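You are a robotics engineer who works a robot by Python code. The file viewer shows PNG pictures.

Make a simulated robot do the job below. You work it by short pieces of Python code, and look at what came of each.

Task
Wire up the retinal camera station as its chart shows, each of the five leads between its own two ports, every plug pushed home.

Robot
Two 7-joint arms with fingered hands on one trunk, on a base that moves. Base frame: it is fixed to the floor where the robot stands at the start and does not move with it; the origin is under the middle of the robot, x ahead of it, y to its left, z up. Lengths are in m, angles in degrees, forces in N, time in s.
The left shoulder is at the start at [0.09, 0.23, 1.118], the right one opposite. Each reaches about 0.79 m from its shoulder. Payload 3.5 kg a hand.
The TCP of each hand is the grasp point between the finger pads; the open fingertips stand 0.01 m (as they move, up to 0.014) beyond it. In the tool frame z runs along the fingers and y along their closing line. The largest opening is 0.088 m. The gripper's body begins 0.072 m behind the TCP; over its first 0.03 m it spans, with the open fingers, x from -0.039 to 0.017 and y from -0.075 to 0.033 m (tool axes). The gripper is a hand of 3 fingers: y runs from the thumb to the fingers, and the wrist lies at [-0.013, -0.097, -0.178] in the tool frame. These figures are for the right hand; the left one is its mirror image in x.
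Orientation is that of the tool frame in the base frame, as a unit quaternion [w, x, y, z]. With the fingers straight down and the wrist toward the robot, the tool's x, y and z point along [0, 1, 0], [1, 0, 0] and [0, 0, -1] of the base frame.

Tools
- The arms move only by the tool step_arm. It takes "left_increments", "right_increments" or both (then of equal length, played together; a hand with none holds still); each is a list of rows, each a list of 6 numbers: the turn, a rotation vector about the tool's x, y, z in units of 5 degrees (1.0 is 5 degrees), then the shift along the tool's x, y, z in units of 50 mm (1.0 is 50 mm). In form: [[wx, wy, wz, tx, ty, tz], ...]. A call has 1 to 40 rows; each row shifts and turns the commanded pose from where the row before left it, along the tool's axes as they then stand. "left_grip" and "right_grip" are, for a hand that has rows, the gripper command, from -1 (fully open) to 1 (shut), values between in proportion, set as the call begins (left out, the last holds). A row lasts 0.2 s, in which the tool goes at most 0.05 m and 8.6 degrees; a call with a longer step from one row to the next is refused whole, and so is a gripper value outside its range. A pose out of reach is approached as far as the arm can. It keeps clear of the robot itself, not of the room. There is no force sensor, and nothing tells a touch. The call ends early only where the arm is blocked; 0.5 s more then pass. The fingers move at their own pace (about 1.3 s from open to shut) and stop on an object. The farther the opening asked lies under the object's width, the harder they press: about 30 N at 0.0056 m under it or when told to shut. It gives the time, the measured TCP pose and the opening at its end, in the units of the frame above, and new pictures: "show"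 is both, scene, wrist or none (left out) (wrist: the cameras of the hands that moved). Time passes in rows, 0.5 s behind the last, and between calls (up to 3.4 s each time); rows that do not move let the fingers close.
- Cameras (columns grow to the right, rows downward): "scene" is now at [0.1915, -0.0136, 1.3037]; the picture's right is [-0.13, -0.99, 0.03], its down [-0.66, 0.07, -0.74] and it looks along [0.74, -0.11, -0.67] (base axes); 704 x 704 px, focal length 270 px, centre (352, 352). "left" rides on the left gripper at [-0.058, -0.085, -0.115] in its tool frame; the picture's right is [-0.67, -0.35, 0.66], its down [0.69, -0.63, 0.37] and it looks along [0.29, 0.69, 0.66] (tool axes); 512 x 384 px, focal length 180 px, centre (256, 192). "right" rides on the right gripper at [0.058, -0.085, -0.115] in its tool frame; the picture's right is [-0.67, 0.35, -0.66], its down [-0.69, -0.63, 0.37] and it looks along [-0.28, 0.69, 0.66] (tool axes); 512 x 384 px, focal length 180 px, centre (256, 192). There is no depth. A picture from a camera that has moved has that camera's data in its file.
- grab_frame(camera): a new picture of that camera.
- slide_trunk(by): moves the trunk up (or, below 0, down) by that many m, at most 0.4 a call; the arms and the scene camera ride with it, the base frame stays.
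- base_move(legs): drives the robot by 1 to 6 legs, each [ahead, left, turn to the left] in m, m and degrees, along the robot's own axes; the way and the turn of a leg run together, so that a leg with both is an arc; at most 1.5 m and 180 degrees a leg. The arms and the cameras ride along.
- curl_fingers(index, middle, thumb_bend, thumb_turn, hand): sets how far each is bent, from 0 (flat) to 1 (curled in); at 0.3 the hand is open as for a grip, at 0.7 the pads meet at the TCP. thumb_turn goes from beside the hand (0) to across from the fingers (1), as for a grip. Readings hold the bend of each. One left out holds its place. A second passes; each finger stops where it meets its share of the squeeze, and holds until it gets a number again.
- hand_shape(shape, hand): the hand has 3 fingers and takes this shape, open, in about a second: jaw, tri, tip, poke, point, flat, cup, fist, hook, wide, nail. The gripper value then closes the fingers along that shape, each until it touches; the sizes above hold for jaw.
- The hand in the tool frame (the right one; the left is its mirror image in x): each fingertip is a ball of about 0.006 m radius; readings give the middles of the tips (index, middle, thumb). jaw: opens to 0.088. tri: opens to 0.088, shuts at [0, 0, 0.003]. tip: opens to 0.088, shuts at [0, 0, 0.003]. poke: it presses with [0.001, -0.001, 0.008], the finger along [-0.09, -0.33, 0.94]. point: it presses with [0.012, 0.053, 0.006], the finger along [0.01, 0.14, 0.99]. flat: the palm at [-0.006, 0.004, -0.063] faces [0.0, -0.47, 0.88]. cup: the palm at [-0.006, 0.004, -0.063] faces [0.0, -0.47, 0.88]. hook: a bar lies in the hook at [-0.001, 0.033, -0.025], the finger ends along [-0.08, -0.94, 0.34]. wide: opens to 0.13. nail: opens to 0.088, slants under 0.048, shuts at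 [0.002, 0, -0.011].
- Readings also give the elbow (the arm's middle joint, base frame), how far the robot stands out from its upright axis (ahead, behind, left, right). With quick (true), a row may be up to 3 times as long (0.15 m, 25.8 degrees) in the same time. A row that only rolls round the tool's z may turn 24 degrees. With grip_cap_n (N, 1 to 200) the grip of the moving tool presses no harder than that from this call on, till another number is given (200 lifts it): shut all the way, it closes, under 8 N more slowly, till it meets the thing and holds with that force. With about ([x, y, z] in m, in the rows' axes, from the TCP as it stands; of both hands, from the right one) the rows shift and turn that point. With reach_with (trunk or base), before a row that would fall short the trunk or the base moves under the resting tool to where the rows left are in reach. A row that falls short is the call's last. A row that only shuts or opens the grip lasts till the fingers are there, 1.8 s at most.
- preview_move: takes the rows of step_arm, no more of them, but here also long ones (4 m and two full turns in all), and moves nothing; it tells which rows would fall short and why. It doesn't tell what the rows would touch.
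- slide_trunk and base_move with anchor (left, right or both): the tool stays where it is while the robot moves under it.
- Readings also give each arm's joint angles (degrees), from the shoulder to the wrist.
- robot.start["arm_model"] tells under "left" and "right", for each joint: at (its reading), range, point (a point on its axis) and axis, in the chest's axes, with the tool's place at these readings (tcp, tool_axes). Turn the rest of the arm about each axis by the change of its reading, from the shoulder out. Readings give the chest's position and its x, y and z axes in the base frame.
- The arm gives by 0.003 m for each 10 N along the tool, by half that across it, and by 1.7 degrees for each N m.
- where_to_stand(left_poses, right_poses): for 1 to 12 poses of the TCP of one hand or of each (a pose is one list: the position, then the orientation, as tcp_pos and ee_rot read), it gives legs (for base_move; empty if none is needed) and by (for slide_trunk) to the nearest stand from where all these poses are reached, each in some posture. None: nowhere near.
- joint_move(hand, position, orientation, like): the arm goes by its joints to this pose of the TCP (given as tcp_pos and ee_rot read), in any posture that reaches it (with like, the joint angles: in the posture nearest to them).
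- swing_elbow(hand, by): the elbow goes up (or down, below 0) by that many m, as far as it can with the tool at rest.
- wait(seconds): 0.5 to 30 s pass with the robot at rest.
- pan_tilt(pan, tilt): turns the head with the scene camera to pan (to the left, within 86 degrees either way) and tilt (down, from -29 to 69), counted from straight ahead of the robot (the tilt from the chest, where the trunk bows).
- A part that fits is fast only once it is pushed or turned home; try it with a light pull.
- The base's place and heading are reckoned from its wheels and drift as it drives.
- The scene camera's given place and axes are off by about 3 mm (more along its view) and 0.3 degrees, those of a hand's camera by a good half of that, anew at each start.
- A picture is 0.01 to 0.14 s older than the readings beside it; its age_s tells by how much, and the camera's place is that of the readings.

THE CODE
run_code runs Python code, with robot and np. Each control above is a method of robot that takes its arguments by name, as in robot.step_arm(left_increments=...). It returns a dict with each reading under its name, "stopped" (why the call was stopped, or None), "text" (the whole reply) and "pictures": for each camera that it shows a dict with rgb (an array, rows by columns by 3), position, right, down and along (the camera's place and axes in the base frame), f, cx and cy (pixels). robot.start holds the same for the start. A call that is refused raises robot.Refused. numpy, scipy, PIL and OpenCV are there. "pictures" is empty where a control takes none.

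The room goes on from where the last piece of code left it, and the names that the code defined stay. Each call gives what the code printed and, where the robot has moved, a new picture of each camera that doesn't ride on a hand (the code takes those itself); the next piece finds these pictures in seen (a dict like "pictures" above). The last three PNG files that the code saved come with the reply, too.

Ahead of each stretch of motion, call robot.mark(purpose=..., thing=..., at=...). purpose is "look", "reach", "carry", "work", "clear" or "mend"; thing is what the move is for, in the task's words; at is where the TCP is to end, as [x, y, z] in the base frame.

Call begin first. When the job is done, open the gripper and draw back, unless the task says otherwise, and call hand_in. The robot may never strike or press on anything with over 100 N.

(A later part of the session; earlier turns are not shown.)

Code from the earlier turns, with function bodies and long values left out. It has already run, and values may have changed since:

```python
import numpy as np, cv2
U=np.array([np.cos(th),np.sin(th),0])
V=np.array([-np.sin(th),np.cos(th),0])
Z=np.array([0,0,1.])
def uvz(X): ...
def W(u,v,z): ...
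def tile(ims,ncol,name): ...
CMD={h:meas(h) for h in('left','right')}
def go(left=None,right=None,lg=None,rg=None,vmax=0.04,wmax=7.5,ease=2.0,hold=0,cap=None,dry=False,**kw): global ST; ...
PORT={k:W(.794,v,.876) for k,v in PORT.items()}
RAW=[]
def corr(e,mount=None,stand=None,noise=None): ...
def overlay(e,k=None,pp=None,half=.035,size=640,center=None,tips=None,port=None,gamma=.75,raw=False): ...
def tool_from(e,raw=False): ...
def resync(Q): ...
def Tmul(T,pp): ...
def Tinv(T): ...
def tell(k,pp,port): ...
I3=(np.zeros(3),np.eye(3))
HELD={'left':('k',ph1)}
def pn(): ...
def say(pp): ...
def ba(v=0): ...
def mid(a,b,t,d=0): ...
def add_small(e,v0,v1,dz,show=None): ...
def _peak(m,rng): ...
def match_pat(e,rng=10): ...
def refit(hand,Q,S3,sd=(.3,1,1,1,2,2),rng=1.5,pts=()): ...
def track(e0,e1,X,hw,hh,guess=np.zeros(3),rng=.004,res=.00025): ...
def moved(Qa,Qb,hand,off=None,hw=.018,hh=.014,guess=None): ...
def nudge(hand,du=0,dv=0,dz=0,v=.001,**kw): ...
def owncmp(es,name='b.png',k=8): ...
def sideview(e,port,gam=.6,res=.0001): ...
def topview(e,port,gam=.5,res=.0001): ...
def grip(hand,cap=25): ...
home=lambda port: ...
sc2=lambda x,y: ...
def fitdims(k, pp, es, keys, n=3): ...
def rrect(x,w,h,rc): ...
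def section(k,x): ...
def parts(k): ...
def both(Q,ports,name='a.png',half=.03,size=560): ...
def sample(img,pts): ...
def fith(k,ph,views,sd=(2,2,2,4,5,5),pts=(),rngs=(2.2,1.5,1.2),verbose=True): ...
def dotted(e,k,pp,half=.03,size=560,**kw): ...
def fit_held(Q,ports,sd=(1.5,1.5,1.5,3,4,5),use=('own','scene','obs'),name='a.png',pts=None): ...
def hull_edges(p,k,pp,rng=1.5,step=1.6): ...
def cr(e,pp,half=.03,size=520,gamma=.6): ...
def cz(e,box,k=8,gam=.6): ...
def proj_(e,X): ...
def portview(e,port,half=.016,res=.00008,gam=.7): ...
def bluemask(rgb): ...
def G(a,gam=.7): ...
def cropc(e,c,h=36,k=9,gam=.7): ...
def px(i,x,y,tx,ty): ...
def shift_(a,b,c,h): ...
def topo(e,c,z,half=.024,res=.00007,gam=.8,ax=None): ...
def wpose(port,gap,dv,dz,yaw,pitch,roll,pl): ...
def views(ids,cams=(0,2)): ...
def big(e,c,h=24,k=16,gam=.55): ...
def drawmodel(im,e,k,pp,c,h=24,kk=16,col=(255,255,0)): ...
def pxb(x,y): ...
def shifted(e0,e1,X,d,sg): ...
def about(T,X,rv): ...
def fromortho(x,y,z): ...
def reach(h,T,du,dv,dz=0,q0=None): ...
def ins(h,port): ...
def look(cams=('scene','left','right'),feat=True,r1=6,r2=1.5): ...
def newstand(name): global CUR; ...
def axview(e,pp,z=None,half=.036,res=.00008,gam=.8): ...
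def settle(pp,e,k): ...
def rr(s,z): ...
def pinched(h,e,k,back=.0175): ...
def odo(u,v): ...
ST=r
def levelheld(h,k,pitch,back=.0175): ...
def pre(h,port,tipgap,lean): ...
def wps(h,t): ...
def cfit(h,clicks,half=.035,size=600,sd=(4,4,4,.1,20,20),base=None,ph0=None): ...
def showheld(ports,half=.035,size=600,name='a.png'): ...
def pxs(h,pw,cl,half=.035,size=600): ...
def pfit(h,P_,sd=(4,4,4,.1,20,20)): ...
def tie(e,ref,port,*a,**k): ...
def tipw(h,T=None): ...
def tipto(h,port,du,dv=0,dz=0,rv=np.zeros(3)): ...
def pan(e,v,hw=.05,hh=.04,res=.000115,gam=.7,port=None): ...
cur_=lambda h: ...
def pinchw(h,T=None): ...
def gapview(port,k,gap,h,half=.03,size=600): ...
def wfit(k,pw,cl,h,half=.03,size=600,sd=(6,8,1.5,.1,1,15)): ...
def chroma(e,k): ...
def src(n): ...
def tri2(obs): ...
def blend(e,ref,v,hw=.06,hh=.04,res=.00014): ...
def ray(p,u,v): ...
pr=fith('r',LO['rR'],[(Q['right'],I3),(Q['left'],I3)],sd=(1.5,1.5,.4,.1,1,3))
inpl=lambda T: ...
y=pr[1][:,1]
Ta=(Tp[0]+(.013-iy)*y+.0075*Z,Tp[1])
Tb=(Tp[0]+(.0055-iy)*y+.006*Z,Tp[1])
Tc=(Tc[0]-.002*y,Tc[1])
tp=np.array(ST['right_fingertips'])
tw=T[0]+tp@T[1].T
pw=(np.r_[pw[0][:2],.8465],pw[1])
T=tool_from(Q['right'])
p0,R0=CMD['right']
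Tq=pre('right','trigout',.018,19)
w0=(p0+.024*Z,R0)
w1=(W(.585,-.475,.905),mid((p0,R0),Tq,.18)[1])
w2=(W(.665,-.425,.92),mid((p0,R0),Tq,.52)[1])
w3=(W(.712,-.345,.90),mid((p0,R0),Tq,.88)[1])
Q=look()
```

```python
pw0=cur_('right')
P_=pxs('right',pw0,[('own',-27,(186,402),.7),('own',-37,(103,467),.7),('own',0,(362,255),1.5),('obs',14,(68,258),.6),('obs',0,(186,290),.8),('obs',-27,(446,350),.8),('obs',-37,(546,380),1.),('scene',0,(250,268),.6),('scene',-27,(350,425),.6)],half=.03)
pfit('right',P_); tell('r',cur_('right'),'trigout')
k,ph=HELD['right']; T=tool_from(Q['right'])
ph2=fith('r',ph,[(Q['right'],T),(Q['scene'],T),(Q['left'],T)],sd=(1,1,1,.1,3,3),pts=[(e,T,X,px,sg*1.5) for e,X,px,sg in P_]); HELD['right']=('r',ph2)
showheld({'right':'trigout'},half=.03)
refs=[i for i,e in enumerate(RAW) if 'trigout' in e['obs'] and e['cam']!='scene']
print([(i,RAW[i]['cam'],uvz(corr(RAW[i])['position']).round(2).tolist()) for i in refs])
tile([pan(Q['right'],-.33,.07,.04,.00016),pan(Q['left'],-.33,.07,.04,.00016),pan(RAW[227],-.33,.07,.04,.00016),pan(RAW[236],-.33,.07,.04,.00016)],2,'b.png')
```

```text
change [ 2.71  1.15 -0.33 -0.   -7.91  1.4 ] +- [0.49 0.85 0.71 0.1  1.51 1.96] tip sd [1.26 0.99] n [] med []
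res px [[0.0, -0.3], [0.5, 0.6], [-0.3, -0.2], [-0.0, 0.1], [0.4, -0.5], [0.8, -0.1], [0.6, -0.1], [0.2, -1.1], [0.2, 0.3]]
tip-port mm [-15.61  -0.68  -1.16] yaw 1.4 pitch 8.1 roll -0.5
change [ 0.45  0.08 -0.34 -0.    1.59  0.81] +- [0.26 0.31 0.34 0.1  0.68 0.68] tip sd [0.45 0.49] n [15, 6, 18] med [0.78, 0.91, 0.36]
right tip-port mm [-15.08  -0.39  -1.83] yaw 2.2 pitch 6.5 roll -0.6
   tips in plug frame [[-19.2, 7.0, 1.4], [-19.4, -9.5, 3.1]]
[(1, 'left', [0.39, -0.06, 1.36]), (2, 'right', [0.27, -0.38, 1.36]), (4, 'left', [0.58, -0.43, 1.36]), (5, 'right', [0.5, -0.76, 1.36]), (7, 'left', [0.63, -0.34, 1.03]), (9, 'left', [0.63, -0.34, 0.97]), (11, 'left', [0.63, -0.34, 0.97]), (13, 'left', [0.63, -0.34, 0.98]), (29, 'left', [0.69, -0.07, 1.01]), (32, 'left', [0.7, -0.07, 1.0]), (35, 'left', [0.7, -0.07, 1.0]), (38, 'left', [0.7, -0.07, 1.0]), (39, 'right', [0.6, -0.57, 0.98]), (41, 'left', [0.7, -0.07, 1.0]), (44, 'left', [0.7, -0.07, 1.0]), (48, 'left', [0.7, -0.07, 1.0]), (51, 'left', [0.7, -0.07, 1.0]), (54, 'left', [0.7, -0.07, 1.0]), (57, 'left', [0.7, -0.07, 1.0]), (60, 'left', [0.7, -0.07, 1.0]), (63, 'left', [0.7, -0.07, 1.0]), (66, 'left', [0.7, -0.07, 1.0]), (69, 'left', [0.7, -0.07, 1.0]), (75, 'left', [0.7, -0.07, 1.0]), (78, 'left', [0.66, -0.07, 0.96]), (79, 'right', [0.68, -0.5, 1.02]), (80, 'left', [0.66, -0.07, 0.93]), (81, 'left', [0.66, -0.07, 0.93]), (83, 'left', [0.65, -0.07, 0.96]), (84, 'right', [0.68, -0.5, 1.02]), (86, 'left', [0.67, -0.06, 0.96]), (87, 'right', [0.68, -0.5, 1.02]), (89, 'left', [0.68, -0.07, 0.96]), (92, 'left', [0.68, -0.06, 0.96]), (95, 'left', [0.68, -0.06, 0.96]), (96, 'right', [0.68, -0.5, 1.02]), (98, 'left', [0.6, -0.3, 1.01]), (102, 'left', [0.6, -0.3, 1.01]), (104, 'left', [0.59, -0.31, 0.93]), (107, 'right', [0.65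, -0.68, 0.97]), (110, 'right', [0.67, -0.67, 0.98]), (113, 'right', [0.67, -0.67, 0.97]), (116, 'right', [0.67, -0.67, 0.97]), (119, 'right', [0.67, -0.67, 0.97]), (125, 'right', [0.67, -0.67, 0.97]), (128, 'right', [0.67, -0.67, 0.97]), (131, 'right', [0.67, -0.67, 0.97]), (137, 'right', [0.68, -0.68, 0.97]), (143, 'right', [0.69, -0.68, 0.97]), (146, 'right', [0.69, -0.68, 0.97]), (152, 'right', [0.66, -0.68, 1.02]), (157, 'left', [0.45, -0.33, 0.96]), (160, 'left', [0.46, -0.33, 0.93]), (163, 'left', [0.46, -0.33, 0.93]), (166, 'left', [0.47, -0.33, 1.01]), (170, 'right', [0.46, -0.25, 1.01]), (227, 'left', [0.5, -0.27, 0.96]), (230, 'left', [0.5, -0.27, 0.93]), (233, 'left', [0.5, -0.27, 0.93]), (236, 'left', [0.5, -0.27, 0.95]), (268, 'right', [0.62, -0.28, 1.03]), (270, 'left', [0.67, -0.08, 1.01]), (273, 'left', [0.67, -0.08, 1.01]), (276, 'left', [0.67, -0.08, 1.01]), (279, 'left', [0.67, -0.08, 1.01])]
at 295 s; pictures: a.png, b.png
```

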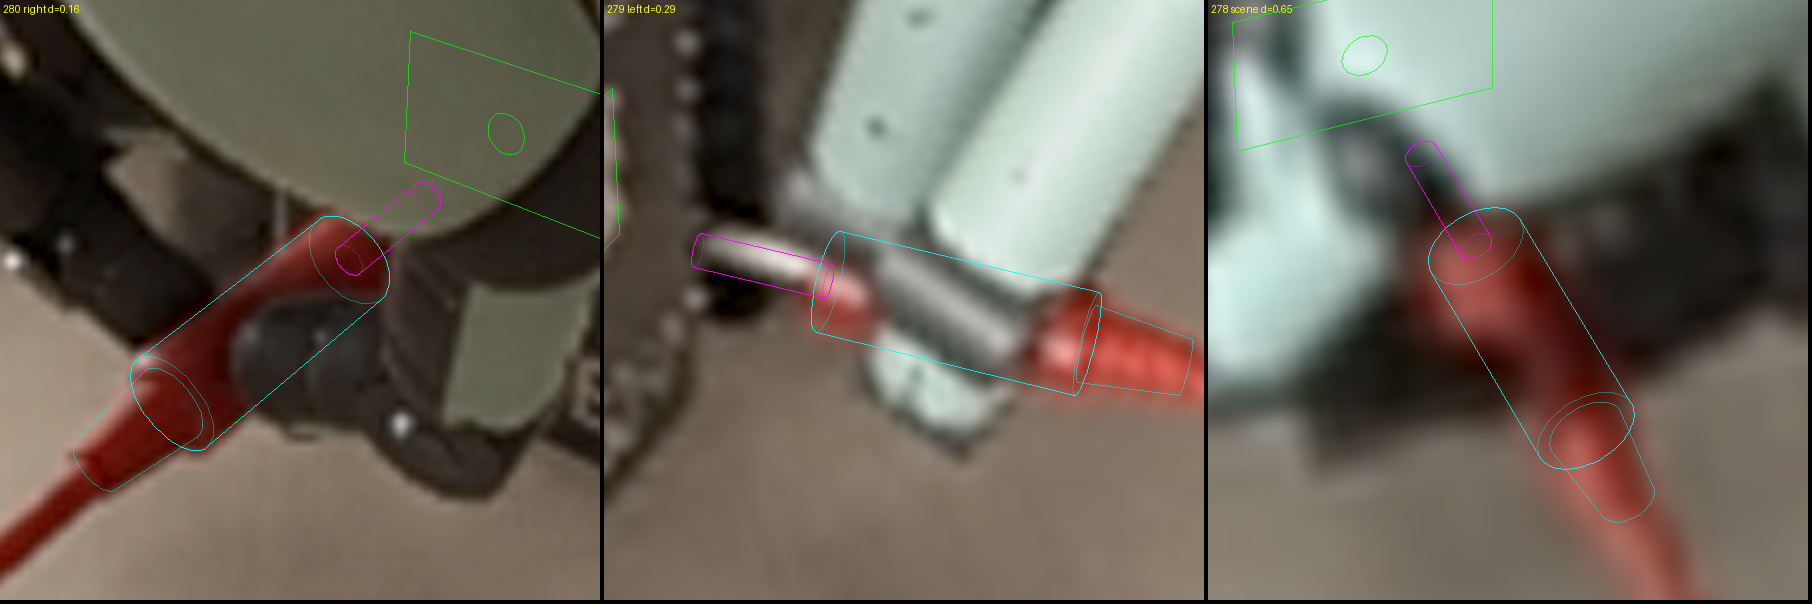

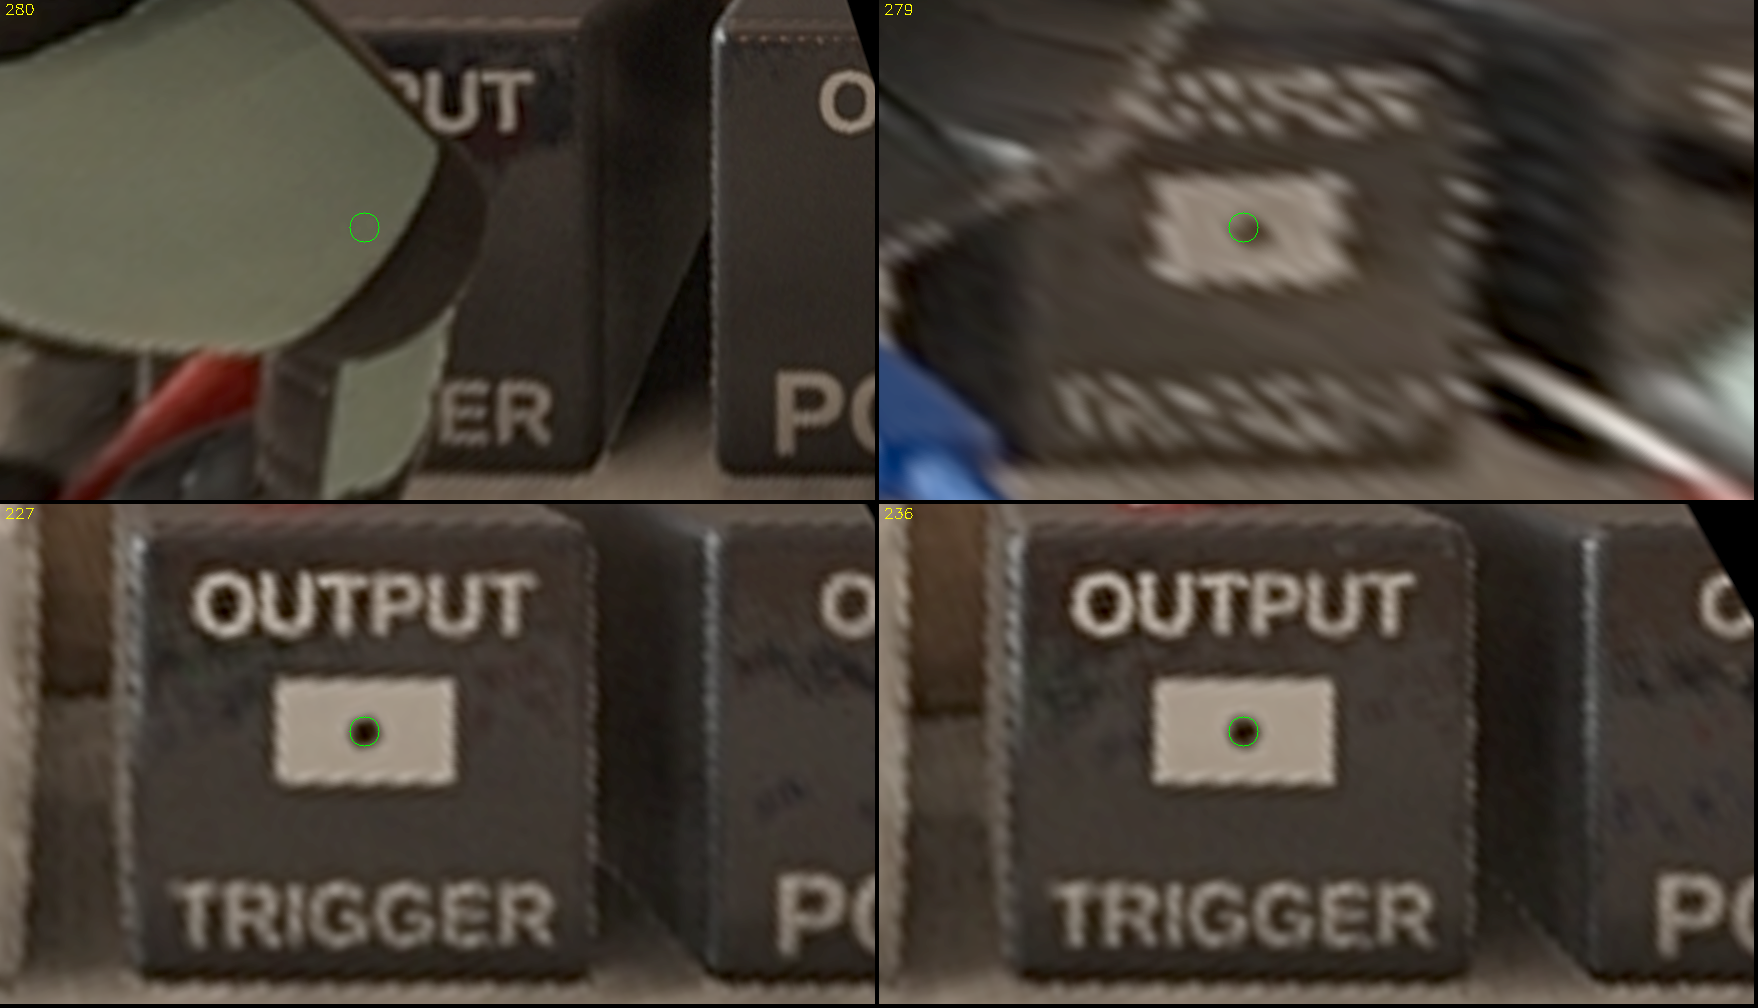

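```python
def tieT(e):
    return tie(e,RAW[227],'trigout',-.339,.9025,.008,.007)
tieT(Q['right']); ba(2); tell('r',cur_('right'),'trigout')
resync({'right':Q['right']})
T1=tipto('right','trigout',-.004,dv=-.0003,dz=0,rv=4.2*V-1.7*Z)
print(uvz(T1[0]-CMD['right'][0])*1e3)
go(right=[T1],vmax=.004,wmax=2,ease=1)
Q=look(); tieT(Q['right']); ba(2)
showheld({'right':'trigout'},half=.03)
tile([overlay(Q['left'],'r',cur_('right'),half=.02,size=648,raw=True,center=PORT['trigout']-.008*U,gamma=.7),blend(Q['right'],RAW[227],-.34)],2,'b.png')
```

```text
tie 280 0.97 [-0.08  0.  ]
279 s122 left 22 rms 0.03 [ 0.3  0.5 -0.1 -1.4 -0.1  0.6]
280 s122 right 6 rms 0.03 [ 0.6 -0.5  0.3  0.5 -0.1 -0.7]
tip-port mm [-15.04  -0.39  -1.85] yaw 2.2 pitch 6.5 roll -0.6
right cmd moved by [-0.2 -2.2 -2.7] [-0.16  0.17 -0.08]
[10.2749  0.9097  3.8724]
left uvz [ 0.7572 -0.1615  0.9093] err [ 0.2 -0.4  1. ] rot [-0.  -0.1  0.1] w 0.0235 q [ 98  26 -74  51 126 -62 -40]
right uvz [ 0.756  -0.3162  0.8738] err [-0.9  2.6  0.4] rot [-0.  -0.1 -0. ] w 0.0053 q [ 80  54 -62  64 133 -72 -55]
t 296.5 stopped None
281 scene 46 0 []
282 left 9 13 []
283 right 0 5 []
tie 283 0.64 [-0.22 -0.45]
282 s123 left 22 rms 0.03 [ 0.3  0.4 -0.3 -1.5 -0.1  0.5]
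283 s123 right 5 rms 0.03 [-0.1 -0.4  0.  -0.6 -0.2  0. ]
right tip-port mm [-3.45  0.78 -0.33] yaw 0.5 pitch 2.2 roll -0.6
   tips in plug frame [[-18.5, 8.3, 1.7], [-19.4, -9.5, 3.1]]
at 297 s; pictures: scene, a.png, b.png
```

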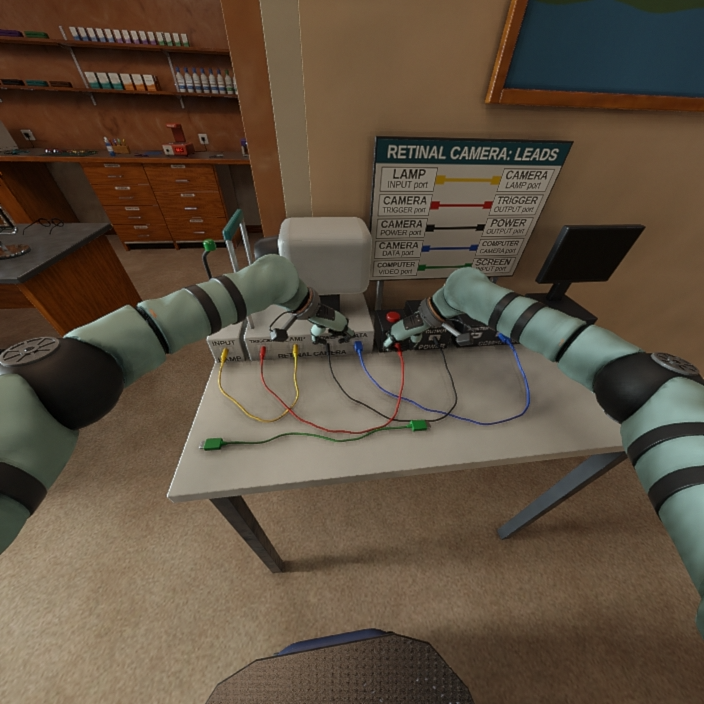

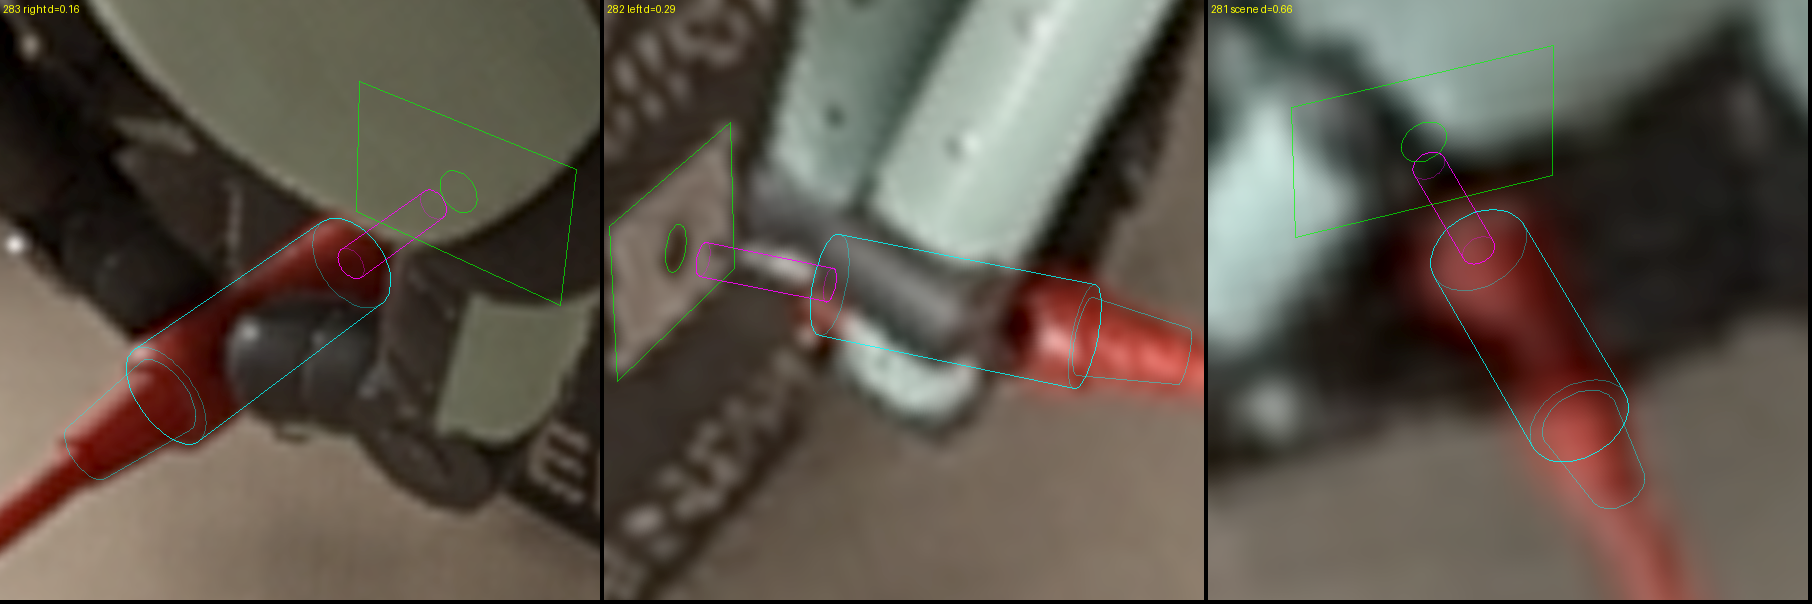

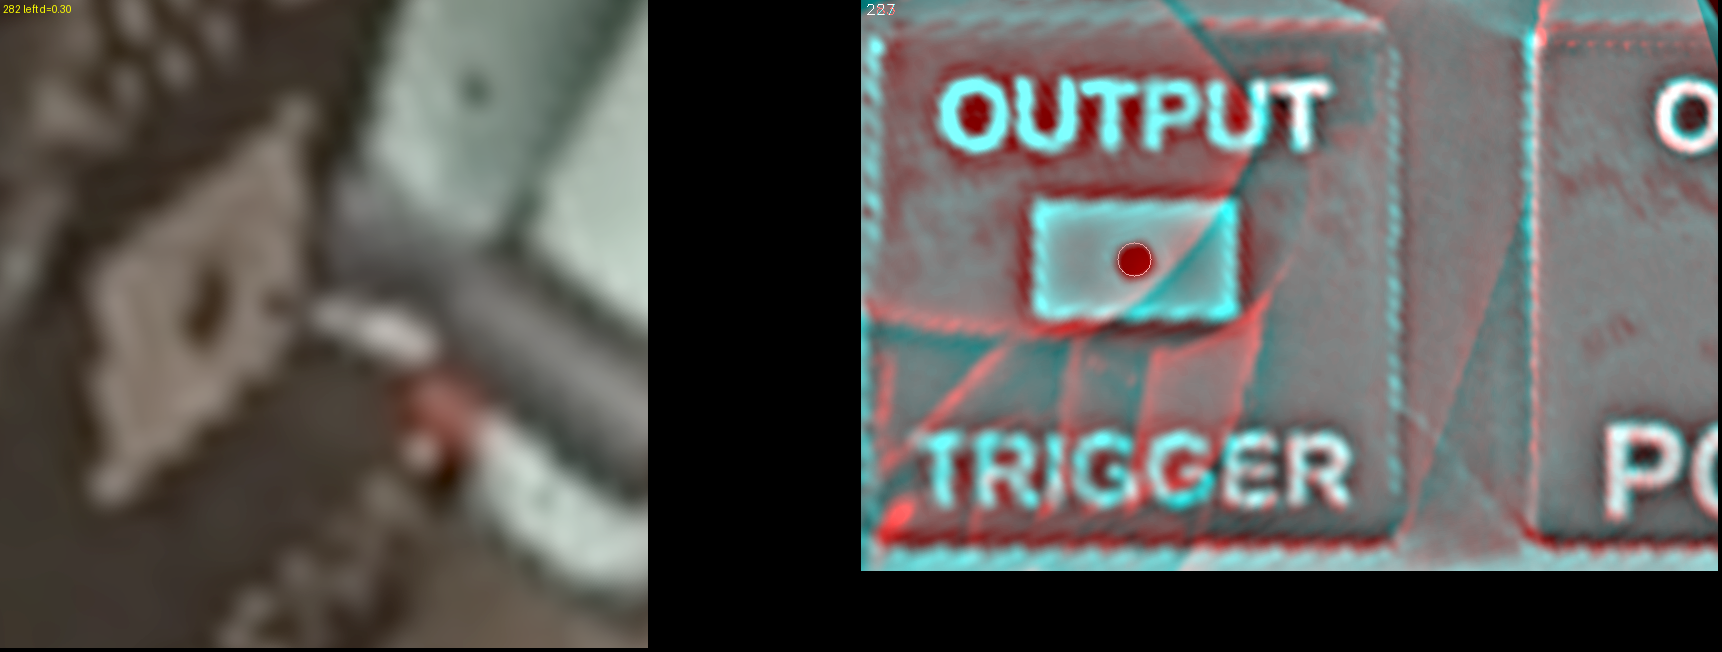

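```python
pw0=cur_('right'); k,ph=HELD['right']; T=tool_from(Q['right'])
P_=pxs('right',pw0,[('obs',3,(196,277),.4),('obs',11,(125,261),.4)],half=.03)
for vs in (('right',),('right','scene'),('right','left'),('right','scene','left')):
    ph2=fith('r',ph,[(Q[c],T) for c in vs],sd=(1,1,1,.1,3,3),pts=[(e,T,X,px,sg) for e,X,px,sg in P_]); tell('r',Tmul(T,ph2),'trigout')
tile([dotted(Q[c],'r',Tmul(T,ph2),port='trigout') for c in ('right','left','scene')],3,'a.png')
```

```text
change [-0.02 -0.09 -0.14 -0.   -1.01 -0.95] +- [0.36 0.28 0.32 0.1  1.76 1.78] tip sd [0.51 0.47] n [17] med [0.31]
tip-port mm [-3.47  0.46 -0.22] yaw -0.4 pitch 3.2 roll -0.5
change [-0.2  -0.17 -0.   -0.    0.24  0.32] +- [0.33 0.26 0.3  0.1  1.61 1.6 ] tip sd [0.5  0.49] n [16, 5] med [0.29, 0.66]
tip-port mm [-3.64  0.69 -0.4 ] yaw 0.8 pitch 2.0 roll -0.6
change [ 0.12 -0.01 -0.04 -0.   -1.29 -0.99] +- [0.27 0.25 0.26 0.1  0.67 0.7 ] tip sd [0.38 0.39] n [16, 12] med [0.35, 0.59]
tip-port mm [-3.35  0.53 -0.05] yaw -0.5 pitch 3.5 roll -0.5
change [ 0.2   0.01  0.07 -0.   -1.16 -1.34] +- [0.27 0.23 0.24 0.1  0.65 0.68] tip sd [0.36 0.36] n [15, 5, 12] med [0.37, 0.66, 0.65]
tip-port mm [-3.27  0.46  0.03] yaw -0.8 pitch 3.4 roll -0.5
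at 297 s; pictures: a.png
```

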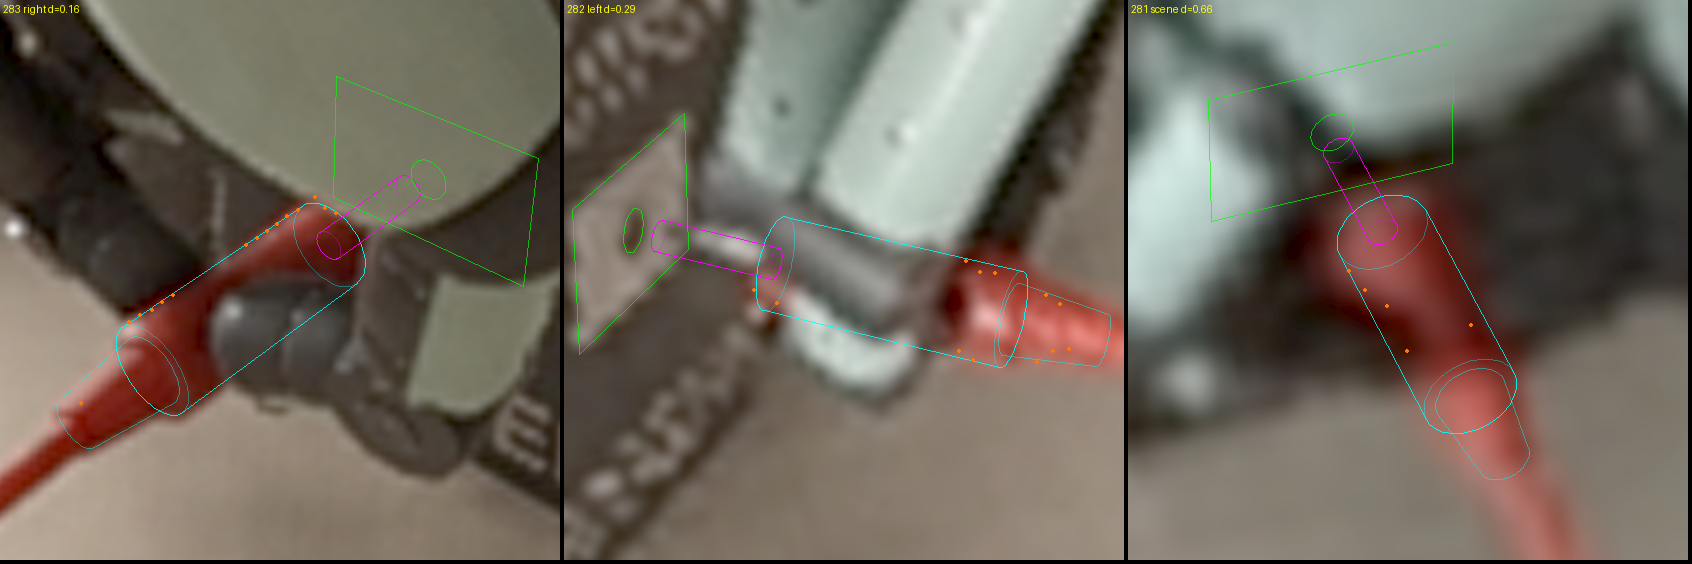

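```python
HELD['right']=('r',ph2); resync({'right':Q['right']})
robot.mark(purpose='work',thing='red lead into TRIGGER OUTPUT port',at=tipto('right','trigout',.014)[0].tolist())
Qa=Q
nudge('right',du=.0027,dv=-.0008,dz=0,v=.0014)
Q=look(); tie(Q['right'],RAW[227],'trigout',-.3425,.852,.006,.007); ba(2)
showheld({'right':'trigout'},half=.03)
tile([overlay(Q['left'],'r',cur_('right'),half=.02,size=648,raw=True,center=PORT['trigout']-.008*U,gamma=.7),blend(Q['right'],RAW[227],-.34)],2,'b.png')
```

```text
right cmd moved by [ 0.5  1.1 -0.3] [-0.07  0.1   0.02]
left uvz [ 0.7573 -0.1614  0.9092] err [ 0.3 -0.3  0.9] rot [-0.  -0.1  0.1] w 0.0235 q [ 98  26 -74  51 126 -62 -40]
right uvz [ 0.7593 -0.3171  0.8725] err [-0.8  1.4 -0.7] rot [ 0.1 -0.2 -0. ] w 0.0053 q [ 80  53 -62  62 133 -72 -56]
t 297.4 stopped None
284 scene 46 0 []
285 left 9 13 []
286 right 0 5 []
tie 286 0.96 [-0.52 -0.15]
285 s124 left 22 rms 0.03 [ 0.3  0.5 -0.2 -1.5 -0.2  0.5]
286 s124 right 6 rms 0.04 [-0.2 -0.8  0.2 -0.4 -0.1  0. ]
right tip-port mm [ 0.12 -0.13 -0.09] yaw -0.8 pitch 3.4 roll -0.6
   tips in plug frame [[-18.9, 7.8, 2.0], [-19.3, -10.0, 3.5]]
at 297 s; pictures: scene, a.png, b.png
```

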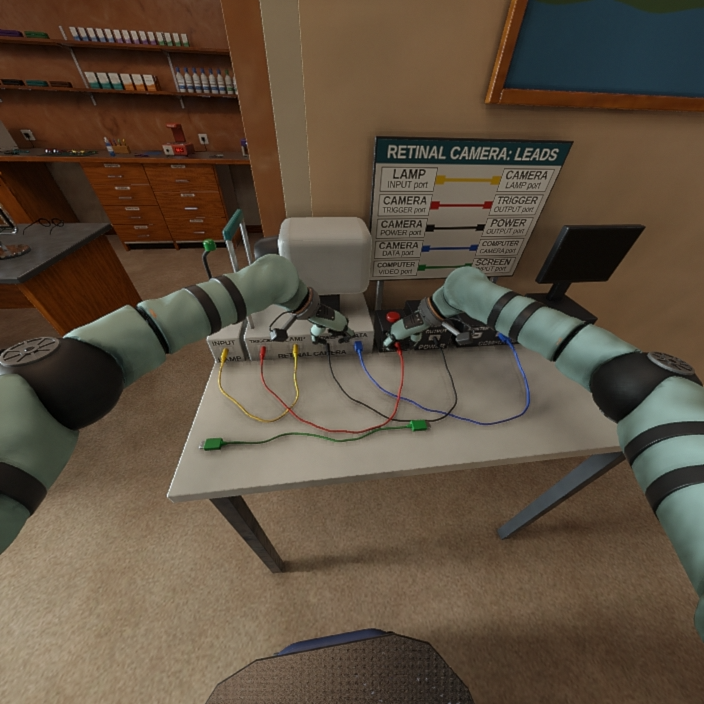

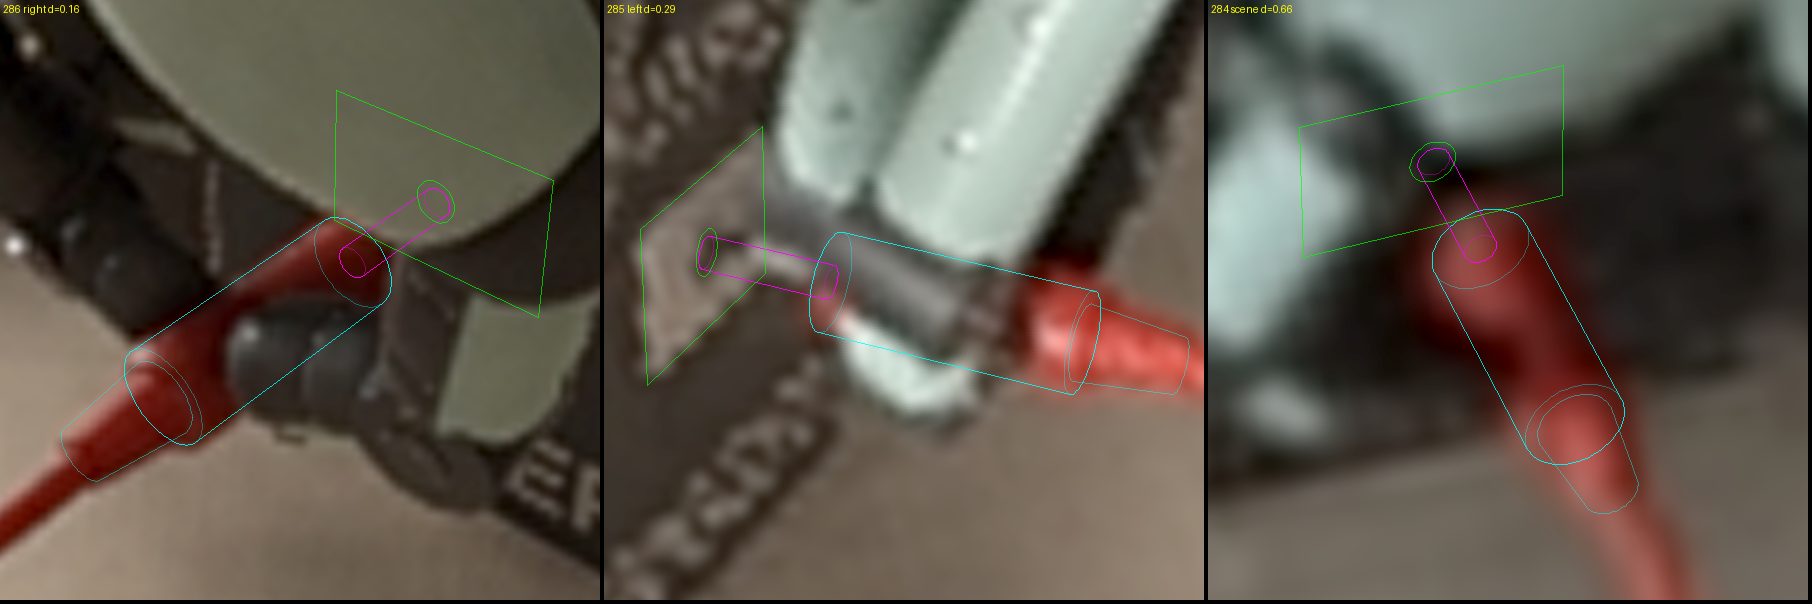

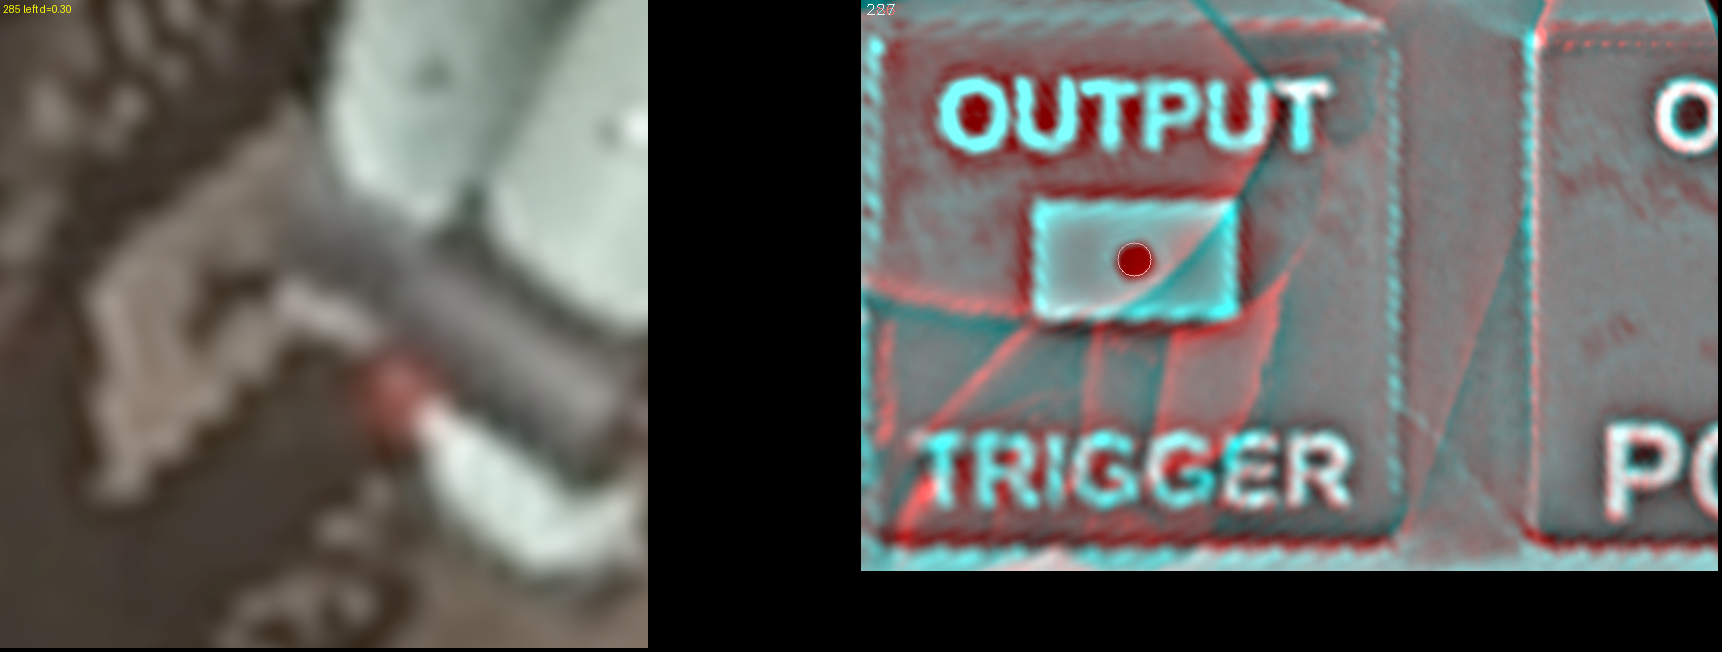

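```python
Qa=Q
nudge('right',du=.004,dv=-.0004,dz=-.0001,v=.001)
Q=look(); ba(2)
showheld({'right':'trigout'},half=.03)
tile([overlay(q['left'],'r',cur_('right'),half=.02,size=600,raw=True,center=PORT['trigout']-.008*U,gamma=.7) for q in (Qa,Q)]+owncmp([Qa['right'],Q['right']]),2,'b.png')
```

```text
left uvz [ 0.7567 -0.1602  0.9081] err [-0.4  0.9 -0.2] rot [-0.  -0.1  0.1] w 0.0235 q [ 98  26 -74  51 126 -62 -40]
right uvz [ 0.764  -0.3188  0.8738] err [-0.1  0.1  0.7] rot [ 0.1 -0.2 -0. ] w 0.0052 q [ 81  52 -62  61 133 -73 -56]
t 299.6 stopped None
287 scene 46 0 []
288 left 9 13 []
289 right 0 5 []
288 s125 left 22 rms 0.03 [ 0.5 -1.4  0.1  0.5  0.7  0.5]
289 s125 right 5 rms 0.05 [-0.6 -0.2 -1.   0.3  0.5  0. ]
right tip-port mm [ 3.47 -1.48  0.37] yaw -0.8 pitch 3.5 roll -0.6
   tips in plug frame [[-18.9, 7.8, 2.0], [-19.3, -10.0, 3.5]]
at 300 s; pictures: scene, a.png, b.png
```

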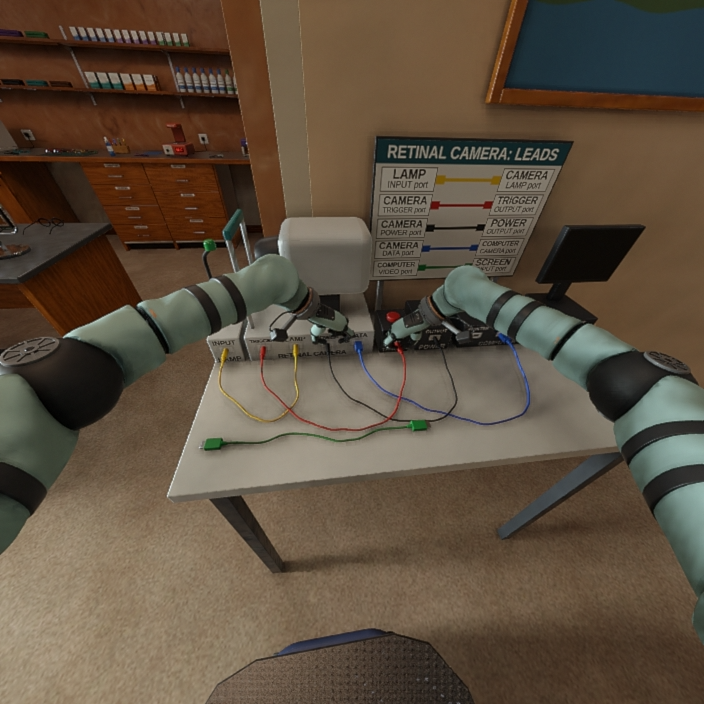

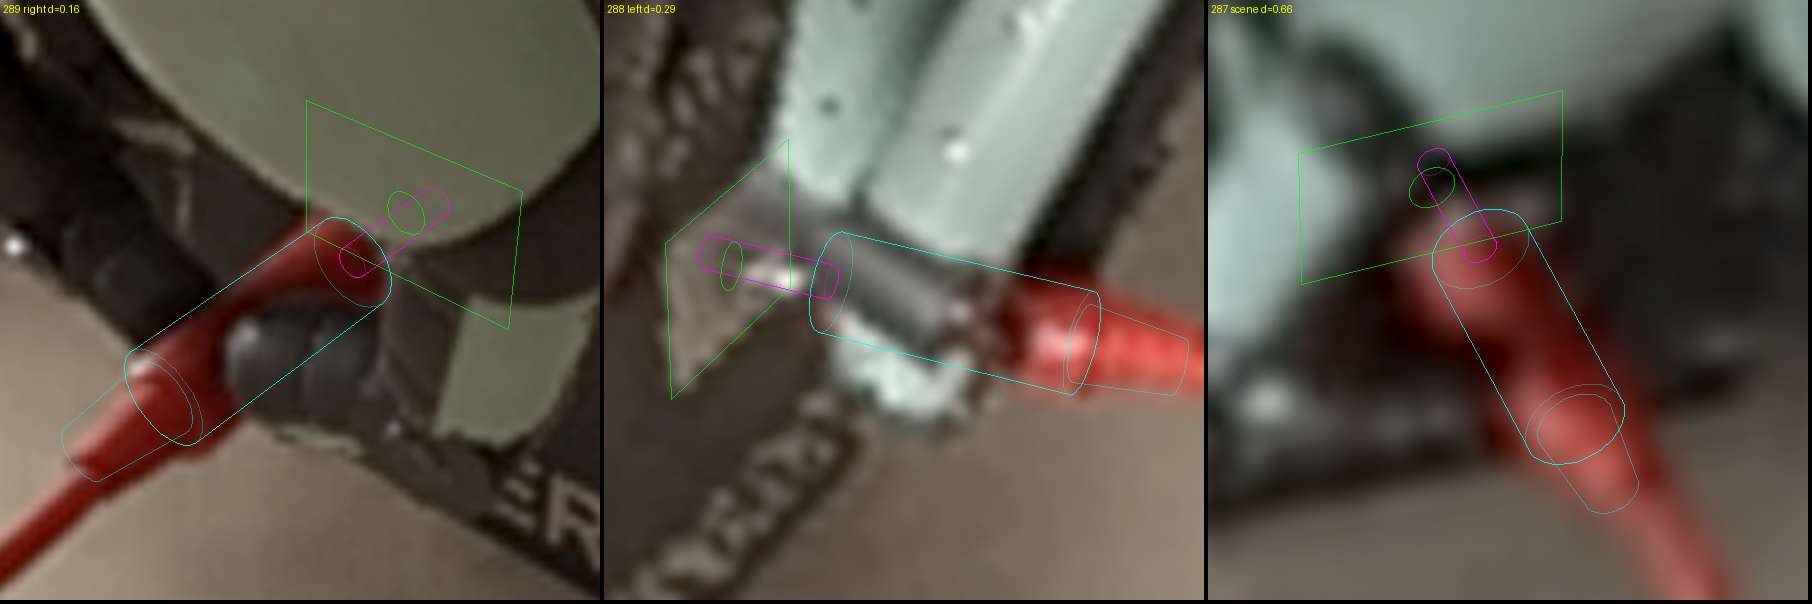

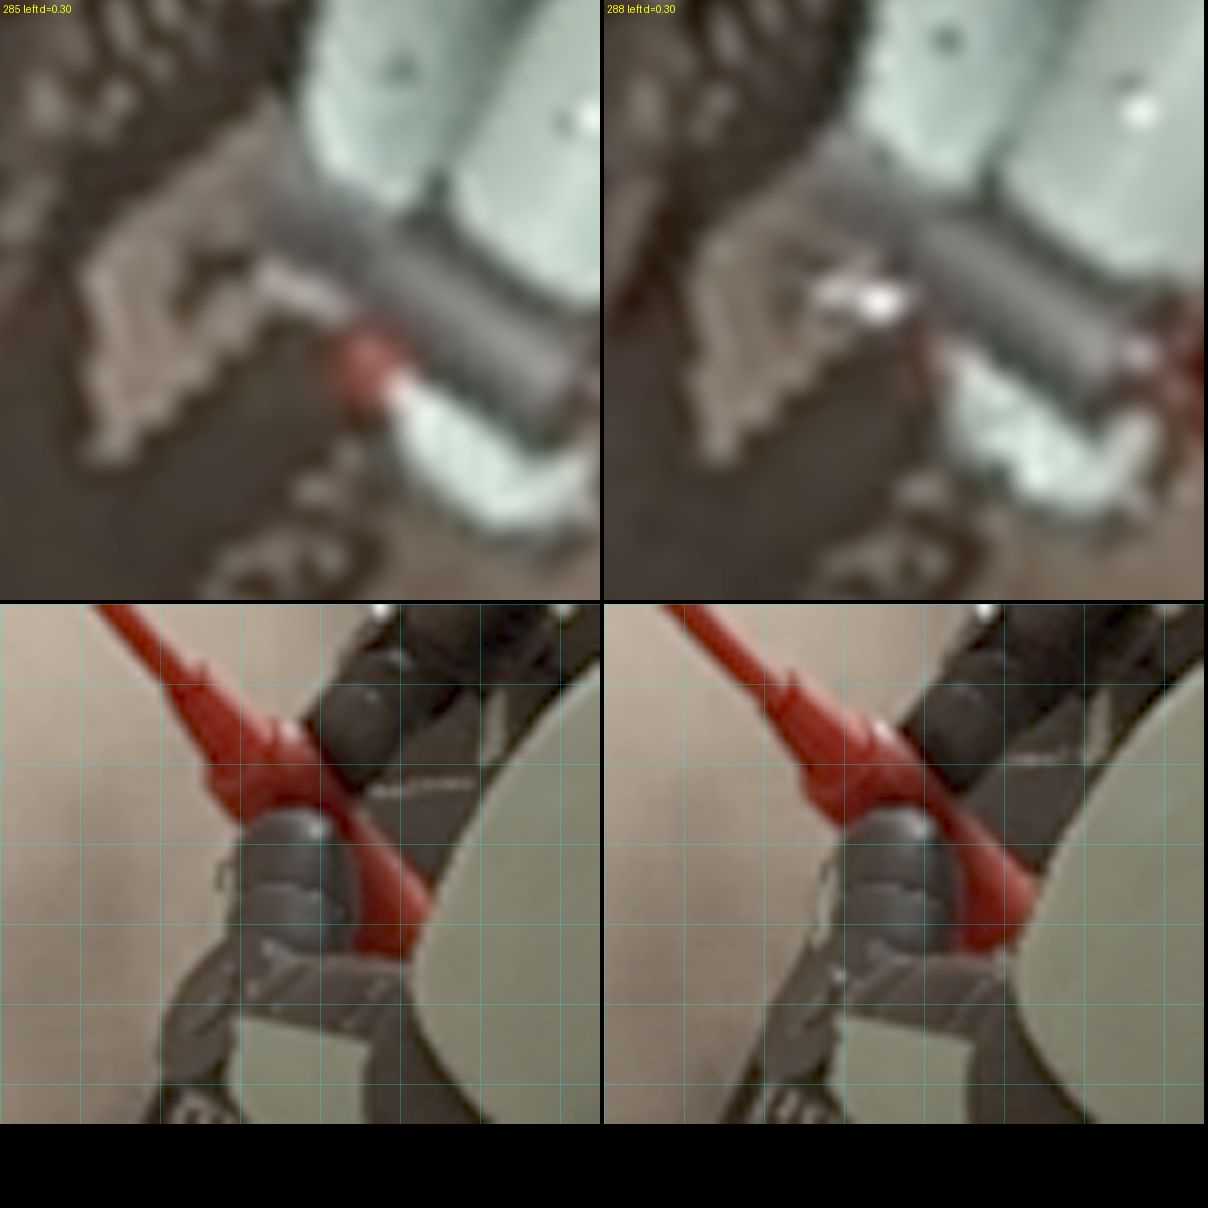

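```python
tie(Q['right'],RAW[227],'trigout',-.3425,.852,.006,.007); ba(2)
pw0=cur_('right'); k,ph=HELD['right']; T=tool_from(Q['right']); tell('r',pw0,'trigout')
ph1=(ph[0],ph[1]); pw1=about(pw0,pw0[0]-.019*pw0[1][:,0],4.5*Z); ph1=Tmul(Tinv(T),pw1)
for vs in (('right',),('right','scene'),('right','left'),('right','scene','left')):
    ph2=fith('r',ph1,[(Q[c],T) for c in vs],sd=(1,1,1,.1,3,3)); tell('r',Tmul(T,ph2),'trigout')
HELD['right']=('r',ph2)
showheld({'right':'trigout'},half=.03)
tile([overlay(chroma(q['scene'],'r'),'r',cur_('right'),half=.04,size=600,center=PORT['trigout']-.03*U) for q in (Qa,Q)]+[blend(Q['right'],RAW[227],-.34,hw=.04)],3,'b.png')
```

```text
tie 289 0.96 [0.08 0.  ]
288 s125 left 22 rms 0.03 [ 0.5 -1.4  0.1  0.5  0.7  0.5]
289 s125 right 6 rms 0.05 [-0.7 -0.2 -1.   0.3  0.4  0.1]
tip-port mm [ 3.43 -1.48  0.41] yaw -0.8 pitch 3.5 roll -0.6
change [ 0.07 -0.24 -0.15  0.    0.06  0.7 ] +- [0.68 0.54 0.61 0.1  2.2  1.9 ] tip sd [0.76 0.86] n [14] med [0.27]
tip-port mm [3.45 1.04 0.25] yaw 4.4 pitch 3.5 roll -0.6
change [ 0.39 -0.07 -0.33  0.   -0.98 -0.24] +- [0.45 0.36 0.42 0.1  1.08 0.93] tip sd [0.5  0.59] n [14, 9] med [0.25, 0.52]
tip-port mm [3.76 1.   0.34] yaw 3.5 pitch 4.5 roll -0.6
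change [ 0.4  -0.   -0.73  0.    0.11  0.86] +- [0.55 0.51 0.62 0.1  1.13 0.99] tip sd [0.74 0.88] n [16, 14] med [0.31, 0.64]
tip-port mm [ 3.79  1.33 -0.33] yaw 4.6 pitch 3.4 roll -0.6
change [ 0.24 -0.11 -0.55  0.   -0.19  0.63] +- [0.38 0.32 0.41 0.1  0.78 0.66] tip sd [0.47 0.59] n [16, 9, 15] med [0.35, 0.23, 0.67]
tip-port mm [ 3.63  1.16 -0.08] yaw 4.3 pitch 3.7 roll -0.6
right tip-port mm [ 3.63  1.16 -0.08] yaw 4.3 pitch 3.7 roll -0.6
   tips in plug frame [[-18.4, 8.1, 2.6], [-20.4, -9.6, 4.1]]
at 300 s; pictures: a.png, b.png
```

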